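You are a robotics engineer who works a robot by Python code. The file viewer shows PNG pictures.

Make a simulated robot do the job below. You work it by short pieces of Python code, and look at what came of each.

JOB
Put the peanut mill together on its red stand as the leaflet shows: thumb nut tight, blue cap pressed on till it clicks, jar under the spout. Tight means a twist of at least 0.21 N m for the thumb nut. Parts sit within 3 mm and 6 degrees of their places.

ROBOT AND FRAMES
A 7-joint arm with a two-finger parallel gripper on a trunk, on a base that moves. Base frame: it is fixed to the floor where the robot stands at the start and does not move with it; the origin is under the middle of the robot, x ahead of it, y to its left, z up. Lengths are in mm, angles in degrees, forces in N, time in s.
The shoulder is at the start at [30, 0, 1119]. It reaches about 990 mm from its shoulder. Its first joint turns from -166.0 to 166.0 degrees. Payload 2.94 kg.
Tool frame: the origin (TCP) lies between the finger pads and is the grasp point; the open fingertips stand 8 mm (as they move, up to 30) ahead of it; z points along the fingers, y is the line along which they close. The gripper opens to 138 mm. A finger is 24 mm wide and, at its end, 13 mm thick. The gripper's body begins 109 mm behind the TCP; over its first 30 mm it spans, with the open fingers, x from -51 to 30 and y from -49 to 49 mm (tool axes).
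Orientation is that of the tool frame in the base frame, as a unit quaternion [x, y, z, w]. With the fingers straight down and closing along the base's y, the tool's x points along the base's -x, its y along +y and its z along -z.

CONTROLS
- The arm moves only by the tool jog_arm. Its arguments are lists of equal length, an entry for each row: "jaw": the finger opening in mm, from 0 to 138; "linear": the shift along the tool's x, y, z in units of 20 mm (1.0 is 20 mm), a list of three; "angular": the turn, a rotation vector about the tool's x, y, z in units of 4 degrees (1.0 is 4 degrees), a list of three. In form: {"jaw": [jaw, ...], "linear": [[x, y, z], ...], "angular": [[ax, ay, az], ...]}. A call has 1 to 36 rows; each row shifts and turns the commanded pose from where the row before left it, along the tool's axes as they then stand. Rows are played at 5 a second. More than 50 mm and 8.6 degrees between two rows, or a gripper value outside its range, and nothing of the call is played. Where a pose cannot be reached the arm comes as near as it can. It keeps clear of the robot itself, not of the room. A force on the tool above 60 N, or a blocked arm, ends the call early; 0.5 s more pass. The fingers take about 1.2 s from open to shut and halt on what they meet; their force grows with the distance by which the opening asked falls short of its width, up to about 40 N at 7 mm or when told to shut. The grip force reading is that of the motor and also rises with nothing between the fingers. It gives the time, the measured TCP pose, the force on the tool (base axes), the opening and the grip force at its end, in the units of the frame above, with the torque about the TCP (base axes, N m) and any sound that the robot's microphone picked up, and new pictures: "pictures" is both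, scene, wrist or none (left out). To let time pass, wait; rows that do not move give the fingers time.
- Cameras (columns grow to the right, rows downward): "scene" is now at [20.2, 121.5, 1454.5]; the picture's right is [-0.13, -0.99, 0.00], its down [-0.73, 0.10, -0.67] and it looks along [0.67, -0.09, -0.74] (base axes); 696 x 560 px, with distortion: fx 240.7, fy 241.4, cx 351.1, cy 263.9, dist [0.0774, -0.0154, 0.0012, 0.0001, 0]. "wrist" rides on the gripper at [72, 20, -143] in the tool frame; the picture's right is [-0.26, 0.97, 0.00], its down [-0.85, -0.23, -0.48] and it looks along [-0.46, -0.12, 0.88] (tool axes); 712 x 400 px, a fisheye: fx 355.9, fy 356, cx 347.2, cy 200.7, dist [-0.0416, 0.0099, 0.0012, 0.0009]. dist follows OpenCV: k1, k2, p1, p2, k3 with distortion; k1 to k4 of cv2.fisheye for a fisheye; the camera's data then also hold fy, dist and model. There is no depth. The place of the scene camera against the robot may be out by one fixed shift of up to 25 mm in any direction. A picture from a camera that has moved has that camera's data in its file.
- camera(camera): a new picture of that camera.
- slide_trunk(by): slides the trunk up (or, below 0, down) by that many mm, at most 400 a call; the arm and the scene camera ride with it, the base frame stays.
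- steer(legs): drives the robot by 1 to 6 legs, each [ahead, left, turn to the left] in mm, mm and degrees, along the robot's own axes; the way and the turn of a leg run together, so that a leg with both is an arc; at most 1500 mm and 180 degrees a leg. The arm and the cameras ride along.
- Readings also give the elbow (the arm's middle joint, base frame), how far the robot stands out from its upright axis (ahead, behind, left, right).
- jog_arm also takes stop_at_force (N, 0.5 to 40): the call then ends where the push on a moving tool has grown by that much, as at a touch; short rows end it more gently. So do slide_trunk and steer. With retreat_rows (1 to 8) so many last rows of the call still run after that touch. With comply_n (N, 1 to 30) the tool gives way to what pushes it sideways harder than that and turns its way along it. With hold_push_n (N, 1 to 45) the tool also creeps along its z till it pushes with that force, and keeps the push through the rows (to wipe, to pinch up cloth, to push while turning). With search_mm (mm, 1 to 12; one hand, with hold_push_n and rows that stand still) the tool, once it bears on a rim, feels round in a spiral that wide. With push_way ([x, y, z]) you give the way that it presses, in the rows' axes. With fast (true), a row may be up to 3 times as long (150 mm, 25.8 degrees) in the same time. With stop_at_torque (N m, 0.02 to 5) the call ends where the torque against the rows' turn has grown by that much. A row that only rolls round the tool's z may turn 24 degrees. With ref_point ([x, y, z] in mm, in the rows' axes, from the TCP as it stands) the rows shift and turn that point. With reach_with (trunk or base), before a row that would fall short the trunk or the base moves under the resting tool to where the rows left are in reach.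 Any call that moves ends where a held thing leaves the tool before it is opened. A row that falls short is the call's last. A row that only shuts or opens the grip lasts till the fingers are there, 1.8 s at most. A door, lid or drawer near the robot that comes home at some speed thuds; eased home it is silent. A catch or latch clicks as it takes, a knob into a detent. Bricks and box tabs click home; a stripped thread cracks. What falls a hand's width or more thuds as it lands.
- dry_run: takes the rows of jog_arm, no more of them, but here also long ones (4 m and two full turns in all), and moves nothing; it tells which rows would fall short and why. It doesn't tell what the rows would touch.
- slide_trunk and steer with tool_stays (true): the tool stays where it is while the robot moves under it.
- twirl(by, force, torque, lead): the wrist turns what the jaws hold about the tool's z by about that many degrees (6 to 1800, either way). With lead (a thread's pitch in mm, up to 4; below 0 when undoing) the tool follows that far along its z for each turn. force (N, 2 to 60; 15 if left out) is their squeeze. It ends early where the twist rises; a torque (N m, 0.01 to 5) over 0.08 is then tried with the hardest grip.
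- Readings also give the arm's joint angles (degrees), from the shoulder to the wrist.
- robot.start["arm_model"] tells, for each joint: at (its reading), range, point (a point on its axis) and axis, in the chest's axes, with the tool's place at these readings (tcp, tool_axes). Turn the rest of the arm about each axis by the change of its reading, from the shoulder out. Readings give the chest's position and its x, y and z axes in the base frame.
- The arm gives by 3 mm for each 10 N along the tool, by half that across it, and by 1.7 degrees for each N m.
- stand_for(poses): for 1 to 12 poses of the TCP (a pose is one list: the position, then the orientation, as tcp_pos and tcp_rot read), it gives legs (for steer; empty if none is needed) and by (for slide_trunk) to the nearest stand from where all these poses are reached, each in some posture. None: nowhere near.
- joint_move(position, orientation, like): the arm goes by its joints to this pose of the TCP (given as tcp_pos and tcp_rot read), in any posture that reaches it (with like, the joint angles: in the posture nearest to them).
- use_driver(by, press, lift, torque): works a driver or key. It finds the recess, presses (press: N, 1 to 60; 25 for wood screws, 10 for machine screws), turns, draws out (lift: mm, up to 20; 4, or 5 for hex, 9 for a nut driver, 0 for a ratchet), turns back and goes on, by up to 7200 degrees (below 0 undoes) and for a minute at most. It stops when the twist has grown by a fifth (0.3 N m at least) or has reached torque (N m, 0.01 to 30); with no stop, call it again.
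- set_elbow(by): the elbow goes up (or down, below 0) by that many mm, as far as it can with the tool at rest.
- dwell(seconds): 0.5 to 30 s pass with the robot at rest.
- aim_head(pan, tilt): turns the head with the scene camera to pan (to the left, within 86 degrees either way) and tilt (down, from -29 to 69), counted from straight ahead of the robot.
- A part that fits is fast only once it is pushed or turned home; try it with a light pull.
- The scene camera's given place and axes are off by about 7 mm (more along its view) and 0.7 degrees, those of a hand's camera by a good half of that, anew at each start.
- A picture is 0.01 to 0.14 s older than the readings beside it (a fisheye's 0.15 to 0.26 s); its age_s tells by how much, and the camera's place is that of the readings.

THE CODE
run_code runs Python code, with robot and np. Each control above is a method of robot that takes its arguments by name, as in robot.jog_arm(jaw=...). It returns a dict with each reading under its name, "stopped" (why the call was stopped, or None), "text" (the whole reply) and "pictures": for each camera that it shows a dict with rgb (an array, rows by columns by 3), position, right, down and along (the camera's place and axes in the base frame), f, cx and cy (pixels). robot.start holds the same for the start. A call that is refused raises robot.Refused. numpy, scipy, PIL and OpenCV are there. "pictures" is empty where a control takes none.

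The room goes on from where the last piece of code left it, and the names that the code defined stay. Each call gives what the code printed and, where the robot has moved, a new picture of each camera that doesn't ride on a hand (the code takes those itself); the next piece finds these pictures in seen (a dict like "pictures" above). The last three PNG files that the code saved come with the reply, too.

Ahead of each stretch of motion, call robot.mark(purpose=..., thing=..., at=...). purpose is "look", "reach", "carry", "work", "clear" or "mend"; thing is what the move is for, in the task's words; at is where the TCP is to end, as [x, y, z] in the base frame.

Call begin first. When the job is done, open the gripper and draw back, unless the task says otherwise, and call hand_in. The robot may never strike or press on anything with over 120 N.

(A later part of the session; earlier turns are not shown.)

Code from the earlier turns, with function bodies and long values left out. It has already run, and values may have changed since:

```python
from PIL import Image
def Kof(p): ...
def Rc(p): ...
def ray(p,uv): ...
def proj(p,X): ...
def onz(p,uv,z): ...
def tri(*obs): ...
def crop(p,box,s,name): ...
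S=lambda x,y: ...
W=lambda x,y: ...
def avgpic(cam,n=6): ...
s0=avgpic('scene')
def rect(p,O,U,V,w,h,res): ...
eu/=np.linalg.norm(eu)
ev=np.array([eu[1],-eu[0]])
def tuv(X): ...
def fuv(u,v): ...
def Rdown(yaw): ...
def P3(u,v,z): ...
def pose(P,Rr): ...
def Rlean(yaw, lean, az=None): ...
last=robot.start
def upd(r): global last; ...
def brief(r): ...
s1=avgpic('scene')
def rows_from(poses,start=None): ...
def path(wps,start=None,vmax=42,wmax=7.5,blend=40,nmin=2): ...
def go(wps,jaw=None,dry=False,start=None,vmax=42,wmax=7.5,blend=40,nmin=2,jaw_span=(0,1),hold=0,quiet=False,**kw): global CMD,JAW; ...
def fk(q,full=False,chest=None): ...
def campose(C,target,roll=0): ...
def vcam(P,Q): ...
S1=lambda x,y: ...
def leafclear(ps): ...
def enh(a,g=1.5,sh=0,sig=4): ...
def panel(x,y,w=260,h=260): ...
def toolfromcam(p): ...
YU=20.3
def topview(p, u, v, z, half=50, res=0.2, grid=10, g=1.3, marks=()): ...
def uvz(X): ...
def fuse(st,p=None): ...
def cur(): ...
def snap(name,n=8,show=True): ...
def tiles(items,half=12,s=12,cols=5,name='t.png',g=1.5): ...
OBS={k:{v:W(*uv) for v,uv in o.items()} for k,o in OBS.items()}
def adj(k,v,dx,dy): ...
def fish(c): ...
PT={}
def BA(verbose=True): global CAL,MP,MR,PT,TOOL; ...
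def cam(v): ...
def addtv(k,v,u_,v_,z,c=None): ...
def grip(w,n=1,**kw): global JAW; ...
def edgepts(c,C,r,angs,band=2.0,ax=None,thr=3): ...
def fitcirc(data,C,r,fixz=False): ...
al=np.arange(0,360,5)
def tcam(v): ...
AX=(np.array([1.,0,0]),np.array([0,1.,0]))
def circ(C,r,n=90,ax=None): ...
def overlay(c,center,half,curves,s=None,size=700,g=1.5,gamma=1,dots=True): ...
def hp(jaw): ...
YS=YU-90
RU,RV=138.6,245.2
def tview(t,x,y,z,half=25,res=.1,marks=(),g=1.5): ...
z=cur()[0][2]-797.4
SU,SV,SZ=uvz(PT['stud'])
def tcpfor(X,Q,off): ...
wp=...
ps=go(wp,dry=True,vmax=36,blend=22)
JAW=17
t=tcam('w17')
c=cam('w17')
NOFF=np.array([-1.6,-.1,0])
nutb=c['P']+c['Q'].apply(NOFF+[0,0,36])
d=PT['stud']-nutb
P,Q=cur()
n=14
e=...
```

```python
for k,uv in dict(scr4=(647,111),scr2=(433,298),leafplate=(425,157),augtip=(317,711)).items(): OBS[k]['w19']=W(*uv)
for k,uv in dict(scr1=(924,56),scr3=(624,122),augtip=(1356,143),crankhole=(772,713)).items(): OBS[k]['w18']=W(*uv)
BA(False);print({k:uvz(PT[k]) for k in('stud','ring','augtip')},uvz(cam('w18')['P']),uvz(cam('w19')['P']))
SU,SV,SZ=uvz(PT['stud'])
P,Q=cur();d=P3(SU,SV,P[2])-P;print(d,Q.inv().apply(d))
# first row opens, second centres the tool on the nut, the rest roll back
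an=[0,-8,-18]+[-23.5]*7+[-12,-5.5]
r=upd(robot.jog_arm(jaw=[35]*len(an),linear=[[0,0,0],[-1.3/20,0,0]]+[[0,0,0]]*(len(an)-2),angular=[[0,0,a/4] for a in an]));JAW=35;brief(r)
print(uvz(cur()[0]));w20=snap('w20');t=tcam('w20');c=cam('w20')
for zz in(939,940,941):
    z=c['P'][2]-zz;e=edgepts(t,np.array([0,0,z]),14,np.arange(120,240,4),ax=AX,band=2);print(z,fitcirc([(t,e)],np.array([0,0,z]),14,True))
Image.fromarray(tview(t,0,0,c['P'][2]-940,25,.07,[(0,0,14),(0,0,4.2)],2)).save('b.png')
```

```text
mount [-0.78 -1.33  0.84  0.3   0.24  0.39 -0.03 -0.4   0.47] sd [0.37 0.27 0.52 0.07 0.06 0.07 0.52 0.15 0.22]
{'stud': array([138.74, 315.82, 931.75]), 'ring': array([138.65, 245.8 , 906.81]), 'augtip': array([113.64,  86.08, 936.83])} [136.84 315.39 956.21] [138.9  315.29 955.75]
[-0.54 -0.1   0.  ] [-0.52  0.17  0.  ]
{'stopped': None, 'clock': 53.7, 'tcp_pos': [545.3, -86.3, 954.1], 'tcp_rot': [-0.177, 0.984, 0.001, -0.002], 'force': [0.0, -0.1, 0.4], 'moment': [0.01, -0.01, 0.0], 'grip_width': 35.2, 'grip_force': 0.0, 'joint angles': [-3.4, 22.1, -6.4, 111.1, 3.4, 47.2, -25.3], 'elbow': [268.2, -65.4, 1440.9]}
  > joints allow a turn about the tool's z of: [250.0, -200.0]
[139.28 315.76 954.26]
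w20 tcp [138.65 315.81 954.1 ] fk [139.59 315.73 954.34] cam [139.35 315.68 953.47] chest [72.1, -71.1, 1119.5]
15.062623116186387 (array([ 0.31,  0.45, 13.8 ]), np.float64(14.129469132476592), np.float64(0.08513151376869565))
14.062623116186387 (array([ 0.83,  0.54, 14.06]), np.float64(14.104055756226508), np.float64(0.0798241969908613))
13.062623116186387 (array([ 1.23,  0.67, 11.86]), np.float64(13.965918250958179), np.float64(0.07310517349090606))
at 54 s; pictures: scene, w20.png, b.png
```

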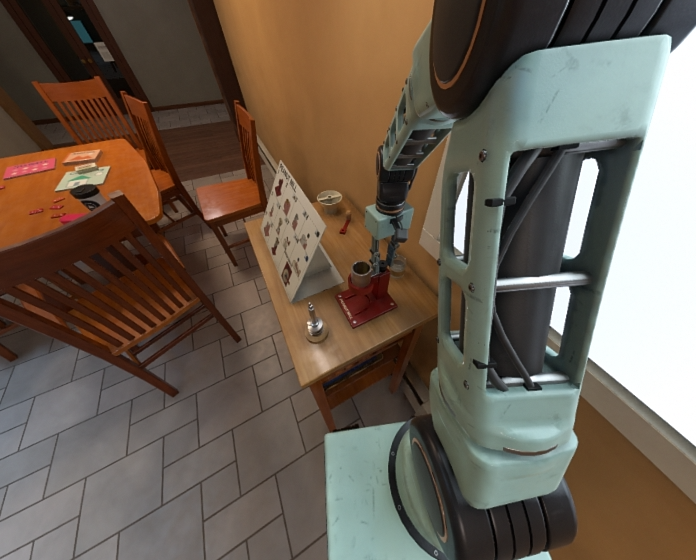

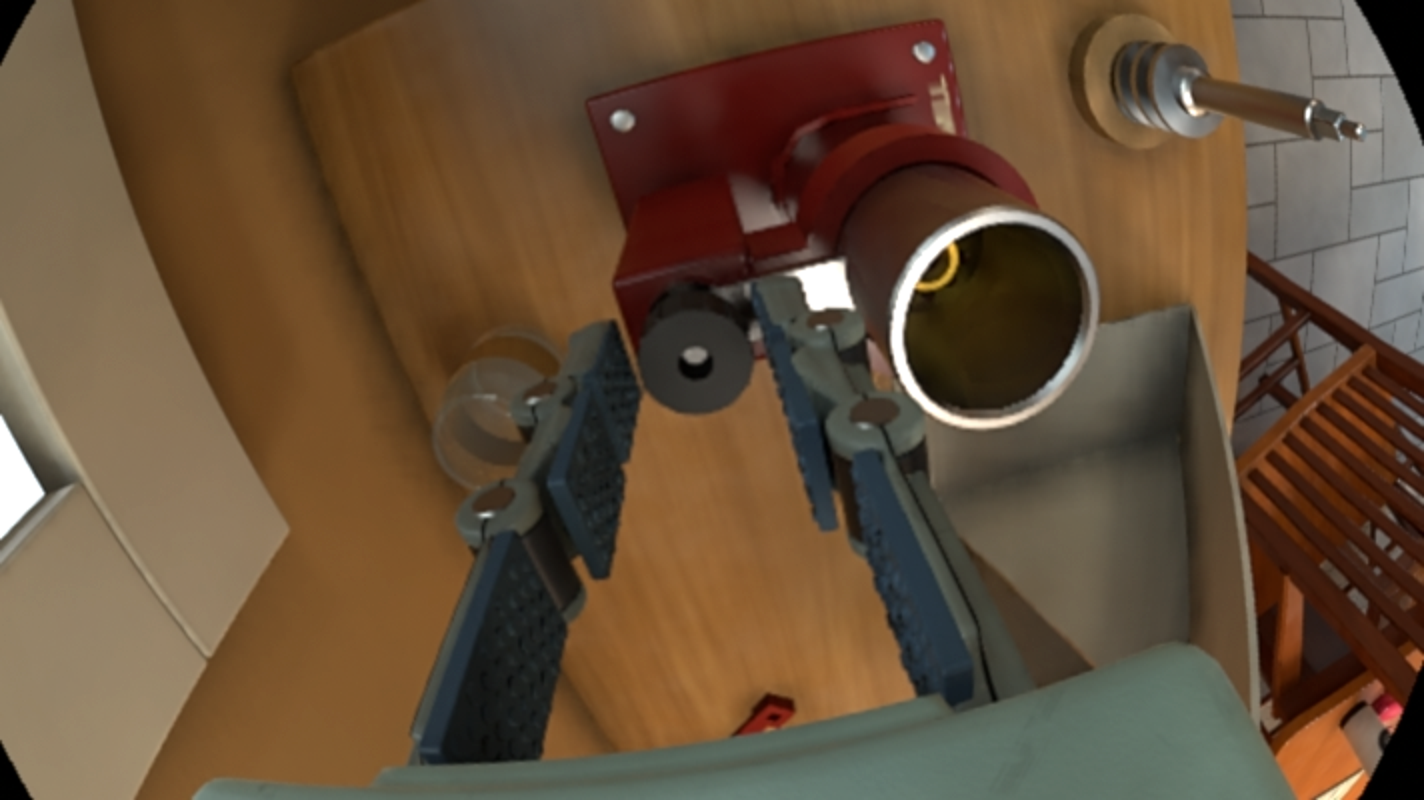

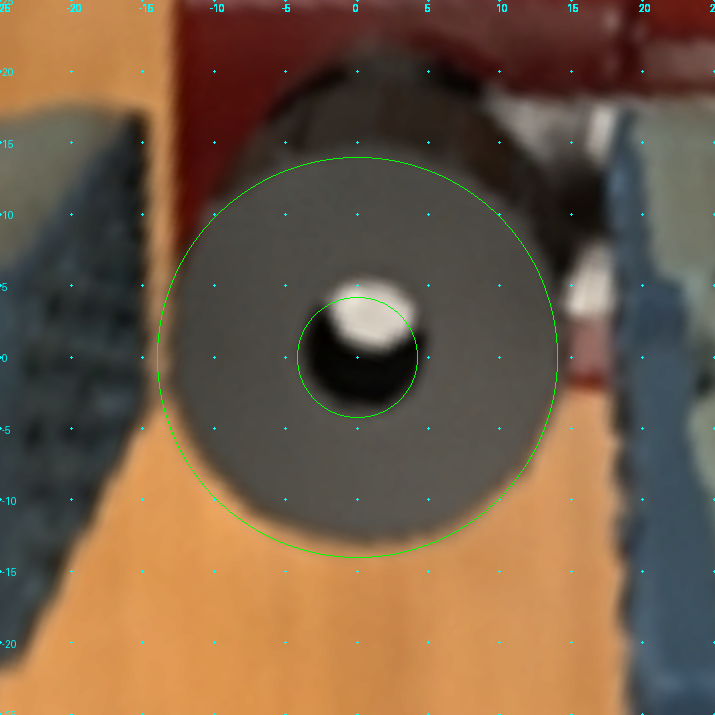

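```python
r=upd(robot.twirl(by=1260,force=15,torque=0.3,lead=1.25));print(r['text']);JAW=r['grip_width']
print(uvz(cur()[0]));w21=snap('w21')
```

```text
clock: 102.2
tcp_pos: [545.4, -86.4, 947.8]
tcp_rot: [0.766, 0.642, 0.002, -0.007]
force: [-0.4, 1.2, -0.2]
mean force: [0.01, 0.23, -0.26]
moment: [0.02, -0.01, -0.02]
grip_width: 40.6
grip_force: 0.2
joint angles: [-25.2, 25.9, -33.7, 111.6, 19.9, 48.5, 80.7]
elbow: [274.7, -11.7, 1429.9]
trunk travel left (down, up): [-339.0, 114.0]
robot x, y, heading: [72.4, -71.7, -0.2]
stands out: [526.0, 283.0, 283.0, 283.0]
chest position: [72.2, -71.2, 1119.5]
chest axes: [[1.0, 0.0, 0.0], [0.0, 1.0, 0.0], [0.0, 0.0, 1.0]]
head pan, tilt: [-7.7, 47.9]
fingers rolled: 1227.0
strokes: 9
stopped: the twist at the wrist rose to the torque asked for
[138.28 316.11 948.44]
w21 tcp [138.71 315.94 947.8 ] fk [138.07 316.2  948.76] cam [137.99 314.7  948.67] chest [72.2, -71.2, 1119.5]
at 102 s; pictures: scene, w21.png
```

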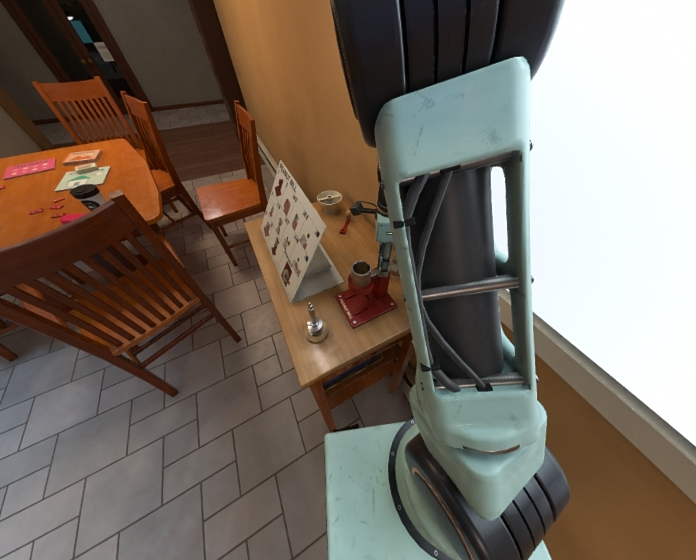

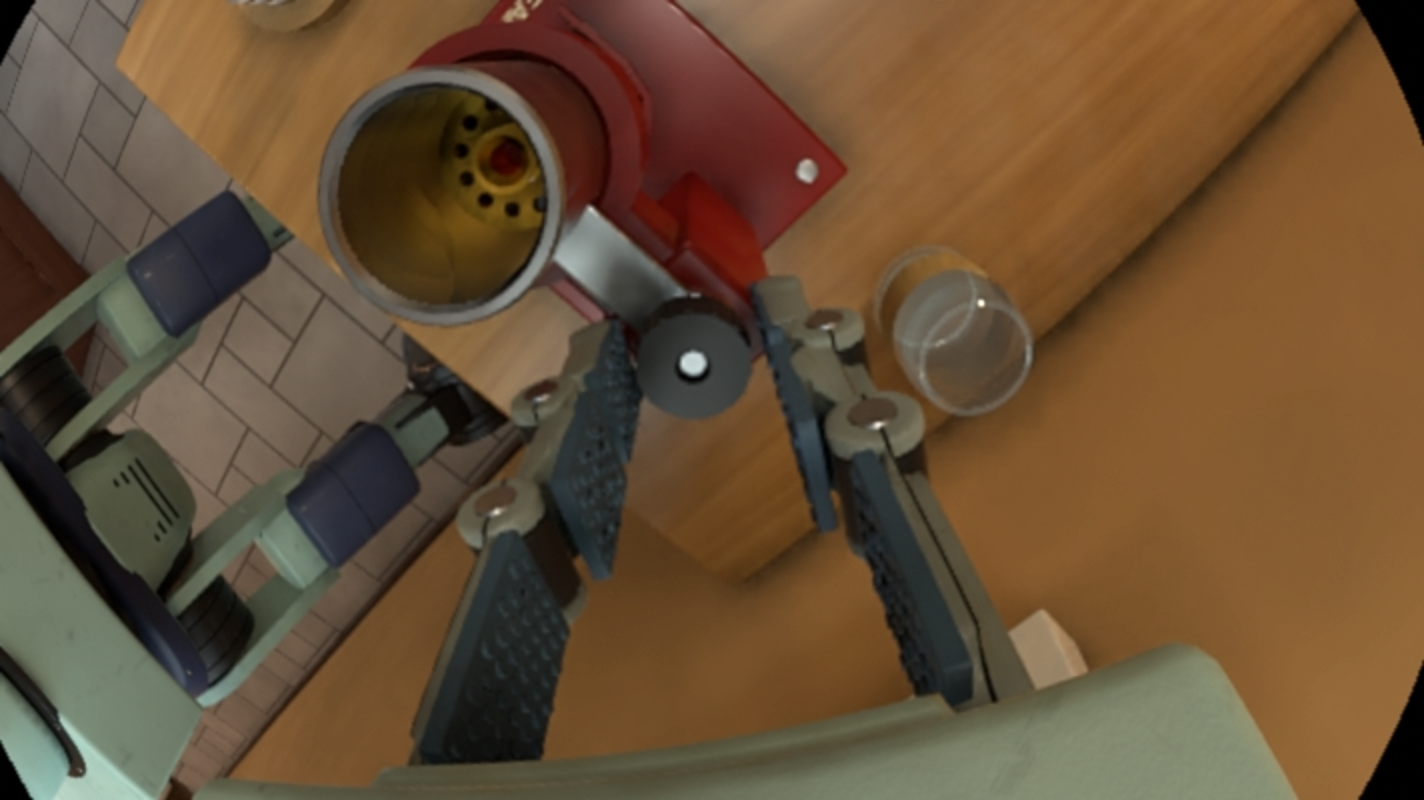

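```python
a=uvz(PT['augtip']);print(a)
def sq(C,h,ang,n=1):
    an=np.radians(ang+45+np.arange(5)*90);return np.array(C)+h*np.sqrt(2)*np.c_[np.cos(an),np.sin(an),0*an]
Image.fromarray(np.vstack([np.hstack([overlay(cam(v),P3(a[0],a[1],920),h,[],size=500,g=1.2,gamma=.8) for v,h in vv]) for vv in ((('w15',45),('w8',25),('w20',22)),(('w10',20),('w7',20),('w19',20)))])).save('a.png')
Image.fromarray(np.hstack([topview(cam('w15'),a[0],a[1],z,15,.06,5,marks=[(a[0],a[1],3),(a[0],a[1],7)]) for z in (926,914,910)])).save('b.png')
```

```text
[113.64  86.08 936.83]
at 102 s; pictures: a.png, b.png
```

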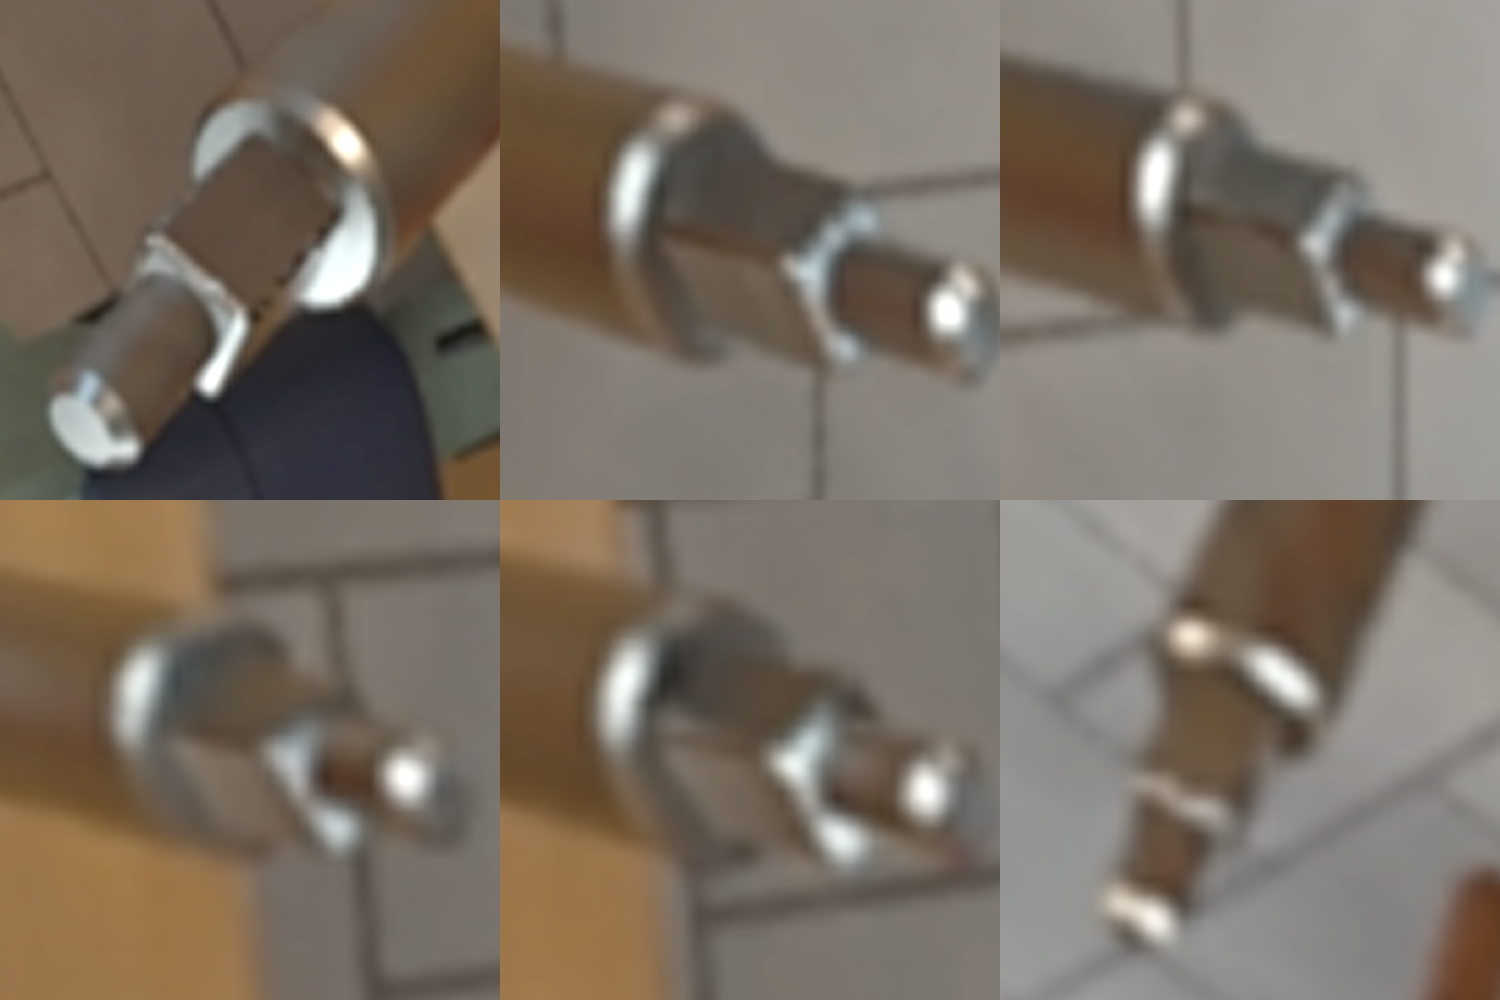

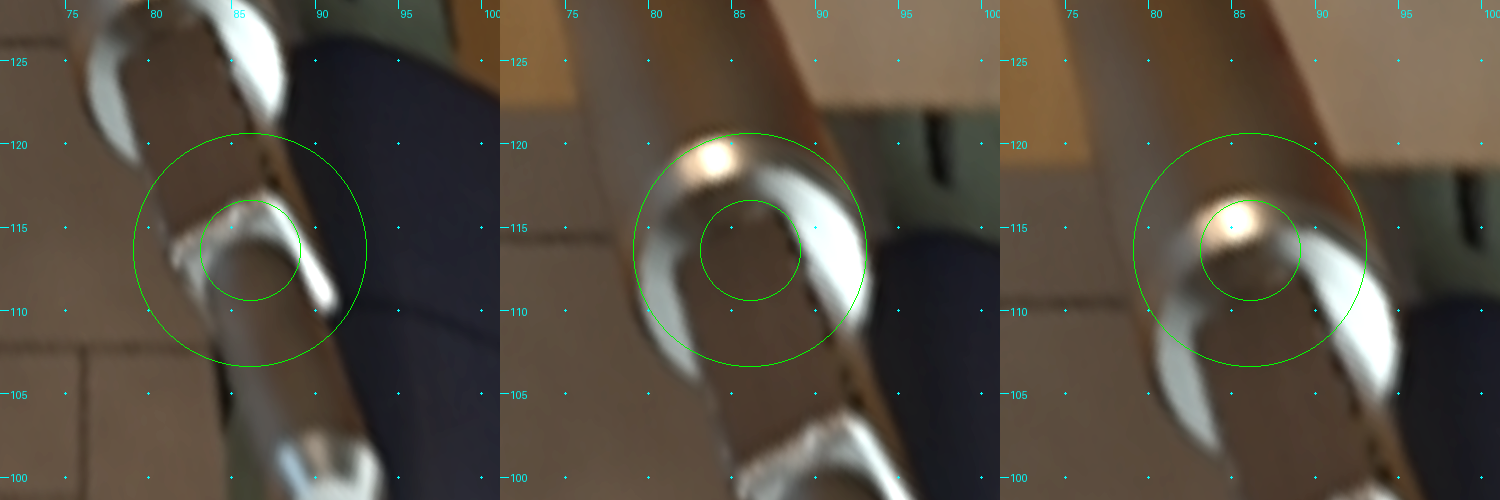

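```python
robot.mark(purpose='reach',thing='auger',at=P3(113.6,86.1,922).tolist())
P,Q=cur();YA=-40.2
wp=[(P+[0,0,62],Q),(P3(118,110,1015),Rdown(YA-3)),(P3(113.6,86.1,1000),Rdown(YA)),(P3(113.6,86.1,972),Rdown(YA))]
HP=hp(36);ps=go(wp,dry=True,vmax=36,blend=18);print(leafclear(ps));print([uvz(p_[0]).round() for p_ in ps])
go(wp,jaw=34,jaw_span=(.4,.6),vmax=36,blend=18)
w22=snap('w22');c=cam('w22')
Image.fromarray(np.hstack([topview(c,a[0],a[1],z,15,.06,5,g=1,marks=[(a[0],a[1],3),(a[0],a[1],7)]) for z in (937,927.5,915.5)])).save('b.png')
```

```text
13 rows: every row is in reach
[ 76.26  93.   108.65 102.3   87.26  72.58  73.13  76.17  87.46 100.36 112.9  111.77 109.73]
[array([138., 316., 959.]), array([138., 316., 983.]), array([ 138.,  308., 1009.]), array([ 135.,  282., 1011.]), array([ 132.,  255., 1012.]), array([ 130.,  228., 1012.]), array([ 127.,  200., 1013.]), array([ 124.,  173., 1014.]), array([ 122.,  146., 1014.]), array([ 119.,  118., 1014.]), array([ 115.,   92., 1000.]), array([114.,  86., 981.]), array([114.,  86., 972.])]
{'stopped': None, 'clock': 105.3, 'tcp_pos': [444.2, 119.8, 972.3], 'tcp_rot': [0.343, 0.939, 0.0, 0.001], 'force': [0.1, -0.4, -0.7], 'moment': [0.0, 0.01, 0.02], 'grip_width': 35.4, 'grip_force': 0.1, 'joint angles': [-45.0, 13.6, -17.4, 120.9, 5.6, 46.2, 64.3], 'elbow': [189.4, 3.8, 1459.9]}
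  > joints allow a turn about the tool's z of: [160.0, -250.0]
err [ 0.89 -0.37  0.25] [ 0.   -0.06  0.07]
w22 tcp [115.33  87.44 972.3 ] fk [113.79  86.42 972.22] cam [113.81  87.01 971.49] chest [72.1, -71.2, 1119.5]
at 105 s; pictures: scene, w22.png, b.png
```

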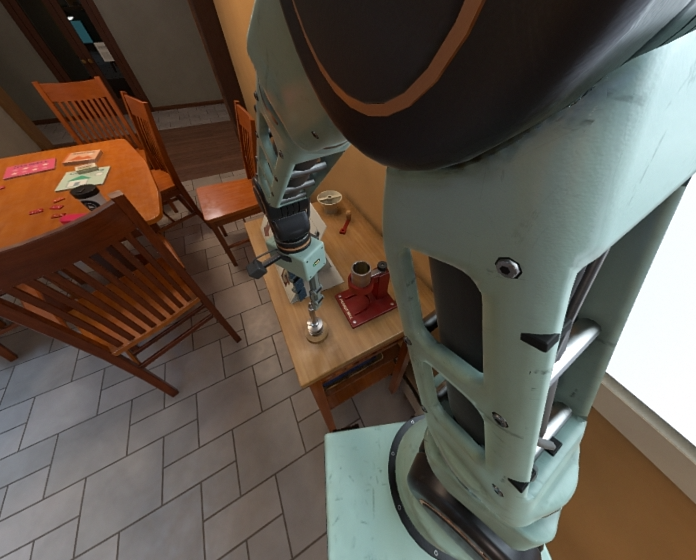

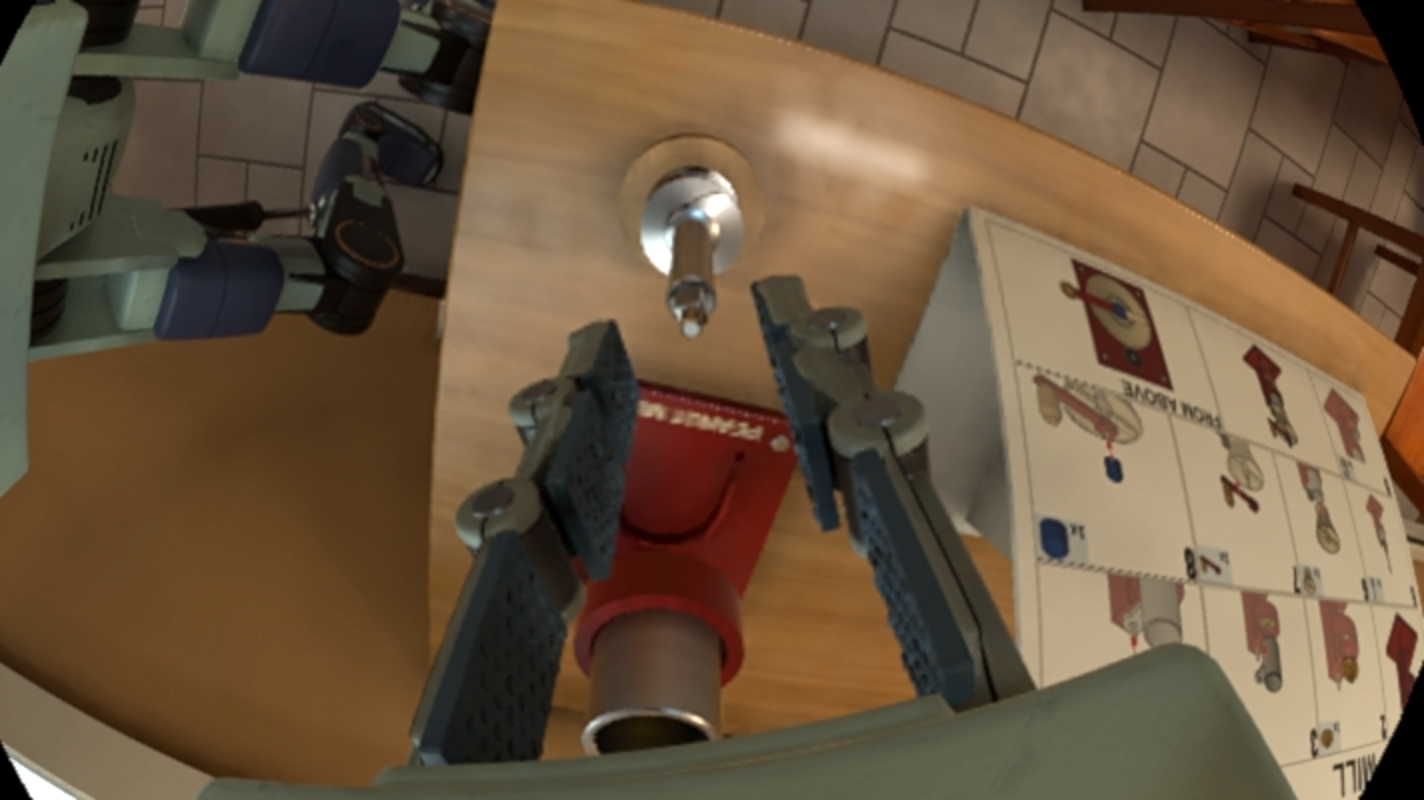

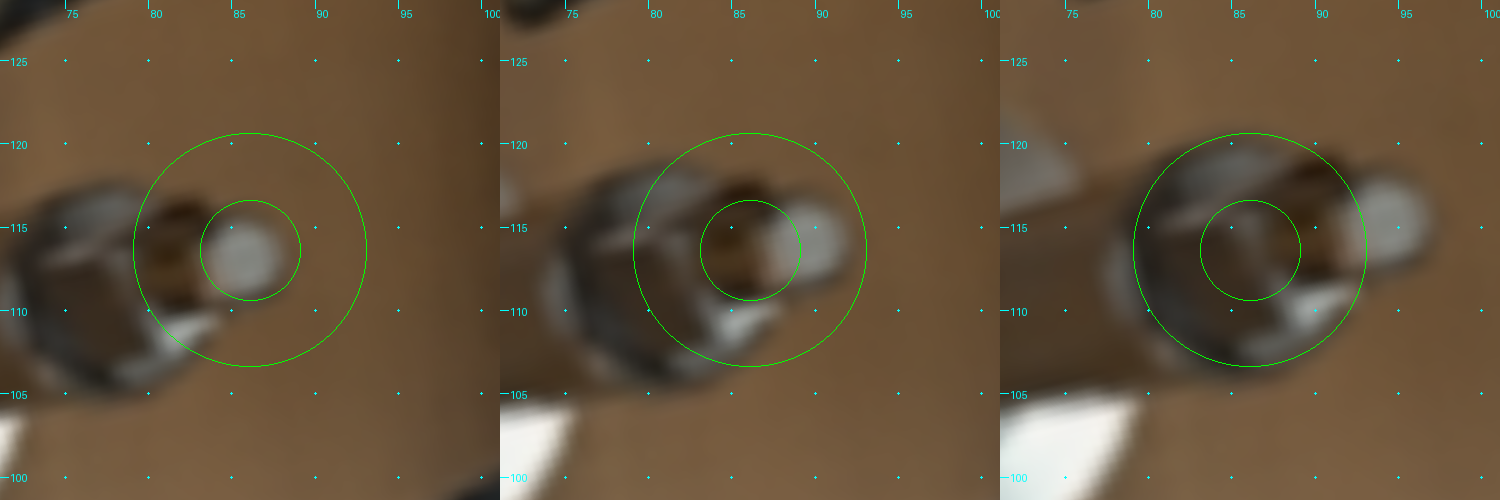

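```python
addtv('augtip','w22',113.2,85.7,937,c)
go([(P3(113.3,85.6,921),Rdown(YA))],jaw=26,vmax=24)
grip(4)
w23=snap('w23',show=False);PG=cur()[0]
robot.mark(purpose='carry',thing='auger',at=P3(RU,RV,1035).tolist())
wp=[(PG+[0,0,70],Rdown(YA)),(P3(122,130,1105),Rdown(YA-10)),(P3(134,215,1130),Rdown(YS+4)),(P3(RU,RV,1128),Rdown(YS)),(P3(RU,RV,1112),Rdown(YS))]
ps=go(wp,dry=True,vmax=32,blend=18);print([uvz(p_[0]).round() for p_ in ps])
if 11<last['grip_width']<16:
    go(wp,vmax=32,blend=18)
    w24=snap('w24');c=cam('w24');t=tcam('w24')
    zf=PG[2]-838
    cv=[circ([0,0,PG[2]-937],3,20),circ([0,0,PG[2]-915.5],7,30),circ([0,0,zf],22,50)]
    Image.fromarray(np.hstack([overlay(tcam(v),[0,0,40],70,cv,g=1.2) for v in('w23','w24')])).save('b.png')
    s=avgpic('scene');crop(s,(310,170,420,300),8,'s.png')
```

```text
{'stopped': None, 'clock': 106.5, 'tcp_pos': [440.0, 120.6, 921.9], 'tcp_rot': [0.344, 0.939, -0.001, 0.0], 'force': [-1.3, 0.2, -0.2], 'moment': [0.02, -0.02, -0.02], 'grip_width': 25.3, 'grip_force': 0.1, 'joint angles': [-43.6, 19.4, -15.9, 123.6, 8.4, 38.1, 62.1], 'elbow': [217.8, 27.1, 1447.3]}
  > joints allow a turn about the tool's z of: [160.0, -300.0]
err [-1.62 -0.5   0.36] [-0.1   0.06 -0.  ]
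{'stopped': None, 'clock': 107.2, 'tcp_pos': [440.1, 120.7, 921.8], 'tcp_rot': [0.344, 0.939, -0.001, 0.0], 'force': [-0.2, 0.6, 0.9], 'moment': [0.03, 0.01, 0.0], 'grip_width': 15.1, 'grip_force': 39.8, 'joint angles': [-43.7, 19.4, -15.9, 123.5, 8.4, 38.1, 62.1], 'elbow': [219.0, 25.9, 1448.6]}
  > mean force: [-0.1, 0.26, 0.14]
  > joints allow a turn about the tool's z of: [160.0, -300.0]
w23 tcp [111.8   85.17 921.8 ] fk [112.5   84.75 921.5 ] cam [111.59  83.89 920.65] chest [72.2, -71.1, 1119.5]
12 rows: every row is in reach
[array([112.,  85., 931.]), array([112.,  85., 954.]), array([113.,  86., 987.]), array([ 115.,   96., 1018.]), array([ 117.,  108., 1049.]), array([ 120.,  120., 1080.]), array([ 123.,  138., 1105.]), array([ 127.,  168., 1116.]), array([ 132.,  200., 1125.]), array([ 137.,  231., 1128.]), array([ 139.,  245., 1120.]), array([ 139.,  245., 1112.])]
{'stopped': None, 'clock': 110.1, 'tcp_pos': [521.8, -21.2, 1111.6], 'tcp_rot': [0.571, 0.821, -0.002, -0.002], 'force': [-0.2, -0.3, -2.9], 'moment': [-0.01, -0.01, -0.02], 'grip_width': 15.1, 'grip_force': 40.4, 'joint angles': [-31.8, 8.7, -27.7, 102.3, 4.2, 70.3, 72.6], 'elbow': [179.8, -39.8, 1472.4]}
  > joints allow a turn about the tool's z of: [100.0, -250.0]
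err [ 1.3  -1.43 -0.81] [-0.09  0.3   0.04]
w24 tcp [ 139.2  246.6 1111.6] fk [ 139.39  247.18 1110.99] cam [ 138.99  245.52 1111.08] chest [73.3, -72.0, 1119.4]
at 110 s; pictures: scene, w24.png, b.png, s.png
```

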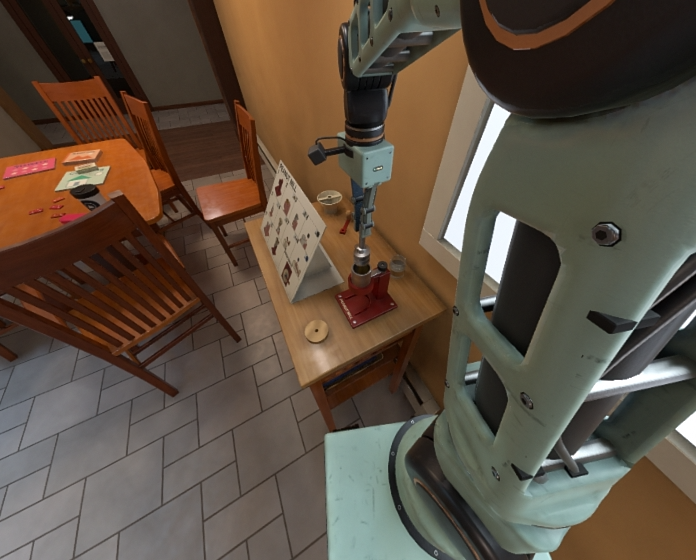

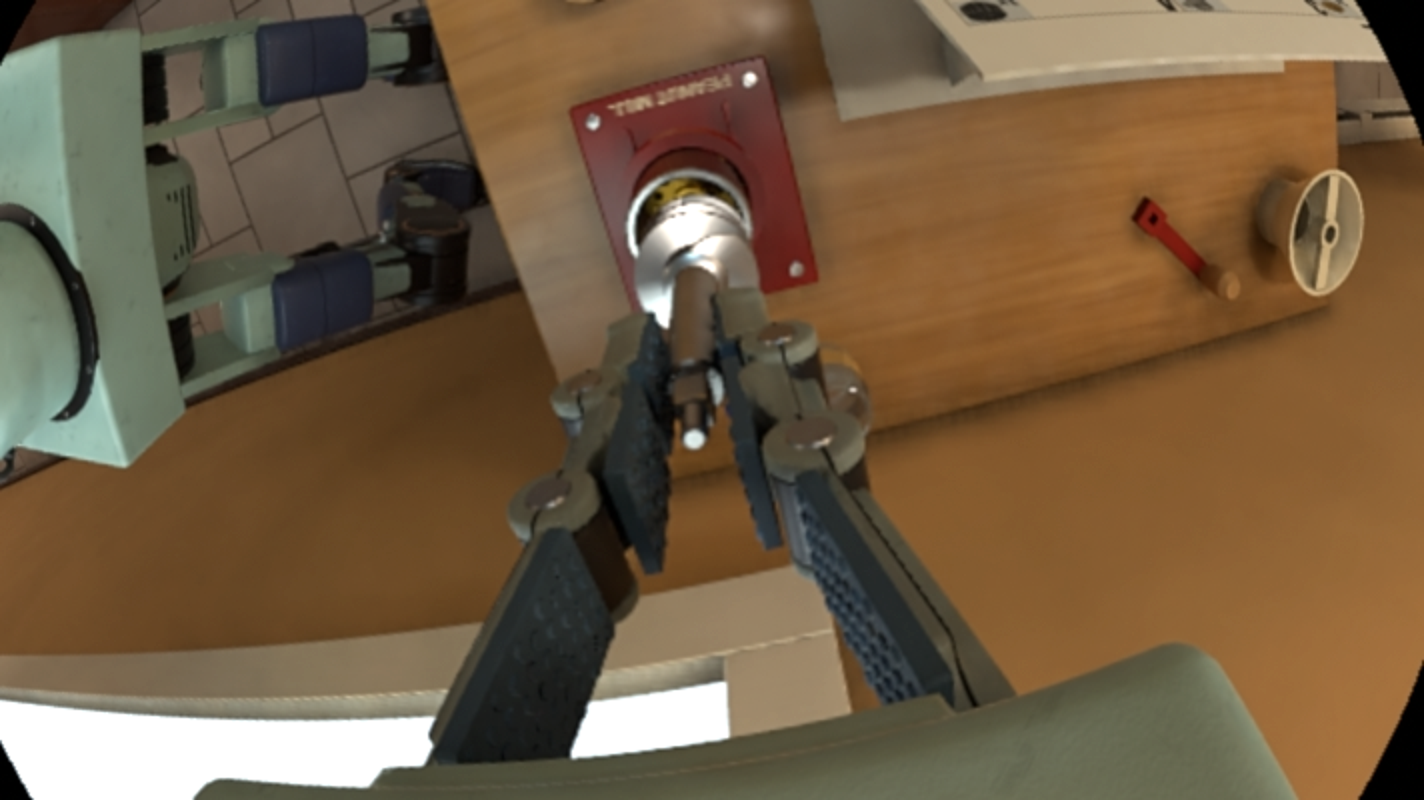

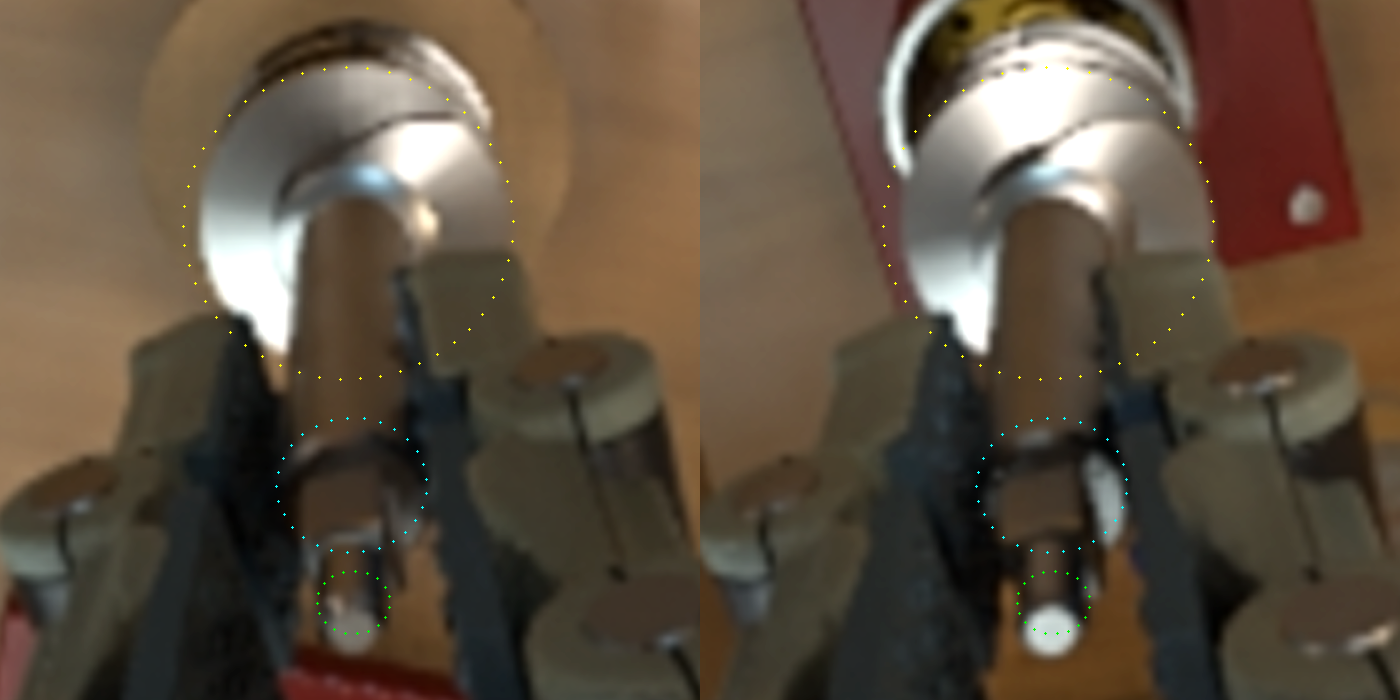

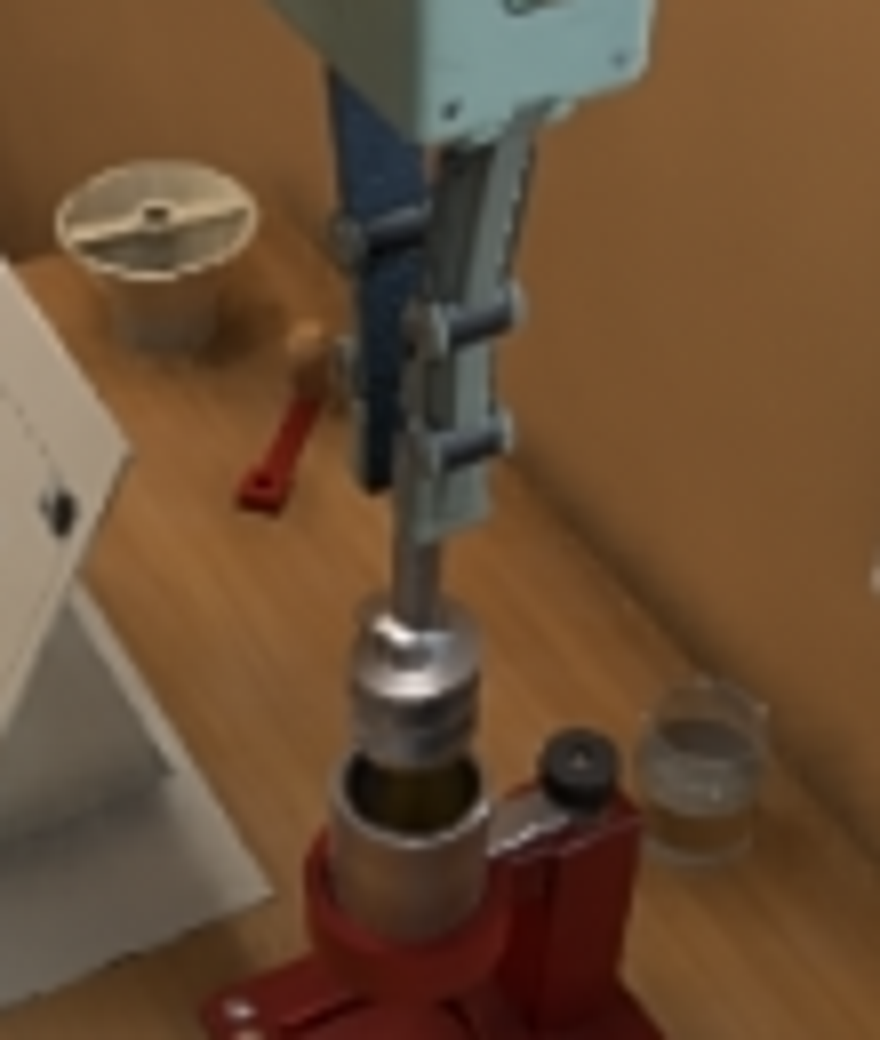

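```python
for k,uv in dict(scr1=(593,122),scr2=(750,79),scr4=(797,269),leafplate=(841,122),crankhole=(1153,220)).items(): OBS[k]['w24']=W(*uv)
BA(False);c=cam('w24');print(uvz(c['P']),uvz(cur()[0]),np.degrees((c['Q']*Rdown(YS).inv()).as_rotvec()))
C=P3(RU,RV,955)
data=[(cam(v),edgepts(cam(v),C,26.8,aa,band=1.5)) for v,aa in dict(w17=al,w18=al,w20=al,w21=al,w24=np.arange(180,360,4)).items()]
X,rr,e=fitcirc(data,C,27);print('barrel top',uvz(X),rr,e);BT=X
AOFF=np.array([-1.5,1.0,135]);bot=c['P']+c['Q'].apply(AOFF);print('auger foot',uvz(bot))
Q=Rdown(YS);corr=cur()[0]-c['P'];tg=tcpfor(P3(RU,RV+.2,0),Q,AOFF)+corr
r=go([(np.r_[tg[:2],1102],Q),(np.r_[tg[:2],1018],Q)],vmax=6,blend=3,stop_at_force=7)
print(uvz(cur()[0]),cur()[0][2]-PG[2])
w25=snap('w25')
```

```text
mount [-0.81 -1.41  0.65  0.34  0.26  0.38  0.04 -0.39  0.51] sd [0.36 0.27 0.51 0.07 0.06 0.07 0.52 0.15 0.21]
[ 139.81  245.86 1111.19] [ 139.33  246.99 1111.19] [0.12 0.2  0.1 ]
barrel top [137.98 245.14 956.88] 26.079299571488427 0.3234084413224565
auger foot [140.48 246.94 976.19]
{'stopped': "stopped in row 16: the force on the tool changed by as much as was asked; the commanded pose now lies on the row's line, as far along as the tool got", 'clock': 114.3, 'tcp_pos': [519.3, -19.5, 1034.6], 'tcp_rot': [0.571, 0.821, -0.001, -0.002], 'force': [-0.1, 0.6, -2.4], 'moment': [-0.01, -0.03, 0.03], 'grip_width': 15.1, 'grip_force': 39.9, 'joint angles': [-33.9, 13.3, -30.4, 110.6, 7.8, 58.3, 69.7], 'elbow': [202.4, -21.5, 1464.1]}
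  > joints allow a turn about the tool's z of: [150.0, -250.0]
  > stopped in row 16: the force on the tool changed by as much as was asked; the commanded pose now lies on the row's line, as far along as the tool got
err [ 0.21  0.71 16.79] [-0.03  0.22  0.04]
[ 137.55  244.43 1034.79] 113.18877774208784
w25 tcp [ 137.44  244.14 1034.6 ] fk [ 137.61  244.58 1034.89] cam [ 136.75  243.1  1035.09] chest [73.2, -72.0, 1119.6]
at 114 s; pictures: scene, w25.png
```

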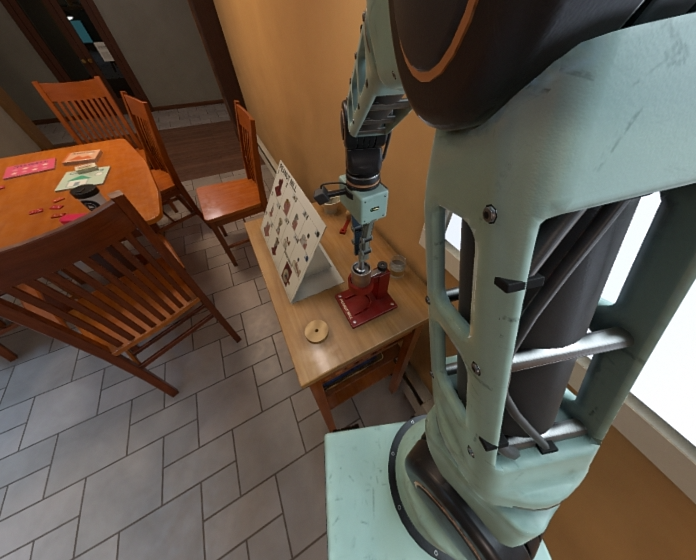

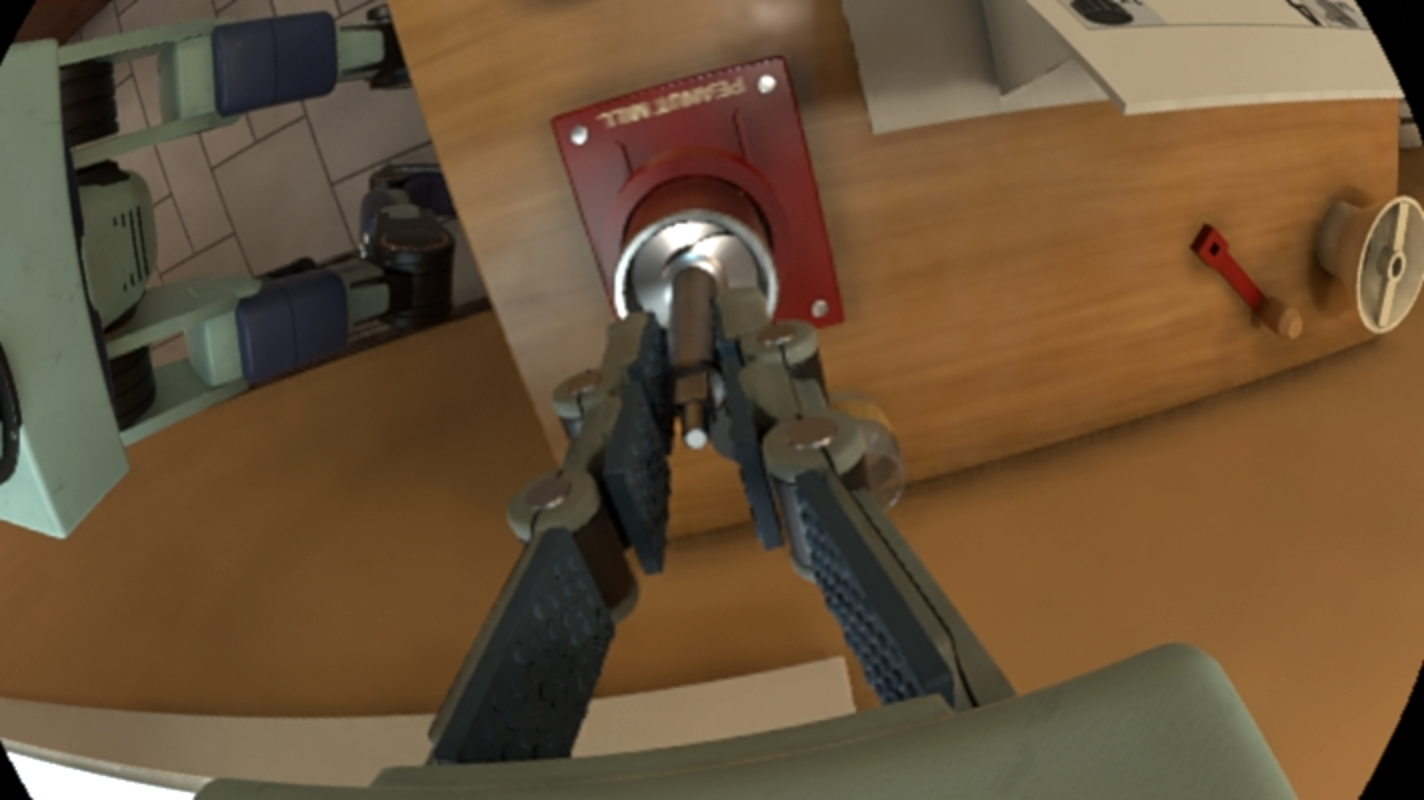

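```python
for n,obs in [('hopper hub',dict(w24=(1331,234),w25=(1397,265),w1=(789,717))),('bridge a',dict(w24=(1337,171),w25=(1410,199))),('bridge b',dict(w24=(1321,294),w25=(1379,331))),('chair foot R',dict(w1=(1017,225),w3=(1166,205),w7=(1183,240),w22=(1294,188))),('knob',dict(w24=(1230,288),w25=(1291,325),w11=(634,713),w4=(601,712)))]:
    X,e=tri(*[(cam(v),W(*a_)) for v,a_ in obs.items()]);print(n,uvz(X),e)
for v,uv in dict(w1=(1017,225),w3=(1166,205),w7=(1183,240),w22=(1294,188)).items(): print(v,uvz(onz(cam(v),W(*uv),0)))
print(uvz(onz(cam('w0'),W(1090,128),0)),uvz(onz(cam('w1'),W(1110,92),0)))
print('chair top R',uvz(tri((s0,(153,181)),(s1,(116,196)))[0]),[(uvz(x[0]),x[1]) for x in[tri((s1,(116,196)),(cam('w1'),W(1410,560)),(cam('w0'),W(1335,605)))]])
print('table left edge',uvz(onz(cam('w24'),W(1336,100),777)),'front',uvz(onz(cam('w22'),W(1000,112),777)),uvz(onz(cam('w22'),W(1400,355),777)),uvz(onz(cam('w15'),W(155,105),777)))
robot.mark(purpose='clear',thing='auger',at=P3(110,215,1150).tolist())
grip(30)
w26=snap('w26',show=False)
P,Q=cur()
go([(P+[0,0,75],Q),(P3(110,215,1150),Rdown(-55))],jaw=45,jaw_span=(.4,1),vmax=32,blend=18)
w27=snap('w27');print(last['stands out'])
```

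```text
hopper hub [647.04 368.17 852.2 ] [0.53 0.27 0.33]
bridge a [626.64 307.93 873.4 ] [0.09 0.09]
bridge b [656.09 431.34 836.68] [1.07 1.07]
chair foot R [225.61   5.25 920.26] [43.48 27.66 77.64 62.74]
knob [544.99 410.33 822.06] [0.71 0.2  0.77 1.56]
w1 [ 694.3  -292.86    0.  ]
w3 [ 553.69 -636.73    0.  ]
w7 [ 555.57 -633.09    0.  ]
w22 [1358.29 -215.76    0.  ]
[ 557.08 -640.32    0.  ] [ 554.68 -634.56    0.  ]
chair top R [ 641.76 -269.31 1043.9 ] [(array([ 655.24, -270.24, 1054.14]), array([16.7 , 25.92, 10.31]))]
table left edge [746.06 272.03 777.  ] front [249.34  -5.64 777.  ] [713.65   1.01 777.  ] [  3.44  -3.52 777.  ]
{'stopped': None, 'clock': 114.8, 'tcp_pos': [519.4, -19.4, 1034.7], 'tcp_rot': [0.571, 0.821, 0.0, -0.001], 'force': [0.9, -0.7, 0.1], 'moment': [-0.02, 0.0, 0.04], 'grip_width': 29.9, 'grip_force': 0.0, 'joint angles': [-33.8, 13.3, -30.4, 110.5, 7.8, 58.3, 69.6], 'elbow': [204.7, -20.9, 1462.9]}
  > mean force: [0.02, -0.21, -0.88]
  > joints allow a turn about the tool's z of: [150.0, -250.0]
w26 tcp [ 137.57  244.08 1034.7 ] fk [ 138.02  245.34 1035.66] cam [ 136.91  243.13 1035.18] chest [73.0, -72.0, 1119.7]
{'stopped': None, 'clock': 116.5, 'tcp_pos': [480.2, -0.7, 1148.6], 'tcp_rot': [0.463, 0.886, 0.004, 0.001], 'force': [0.2, 0.8, -0.7], 'moment': [0.03, 0.0, 0.01], 'grip_width': 45.3, 'grip_force': 0.1, 'joint angles': [-37.4, 0.5, -27.2, 104.5, 0.5, 74.7, 65.2], 'elbow': [138.1, -63.5, 1476.9]}
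  > joints allow a turn about the tool's z of: [100.0, -230.0]
err [-1.97  0.55 -0.47] [ 0.32 -0.3  -0.15]
w27 tcp [ 107.29  212.94 1148.6 ] fk [ 108.87  214.22 1150.  ] cam [ 106.43  212.16 1148.62] chest [73.0, -72.0, 1119.6]
[465.0, 283.0, 283.0, 283.0]
at 116 s; pictures: scene, w27.png
```

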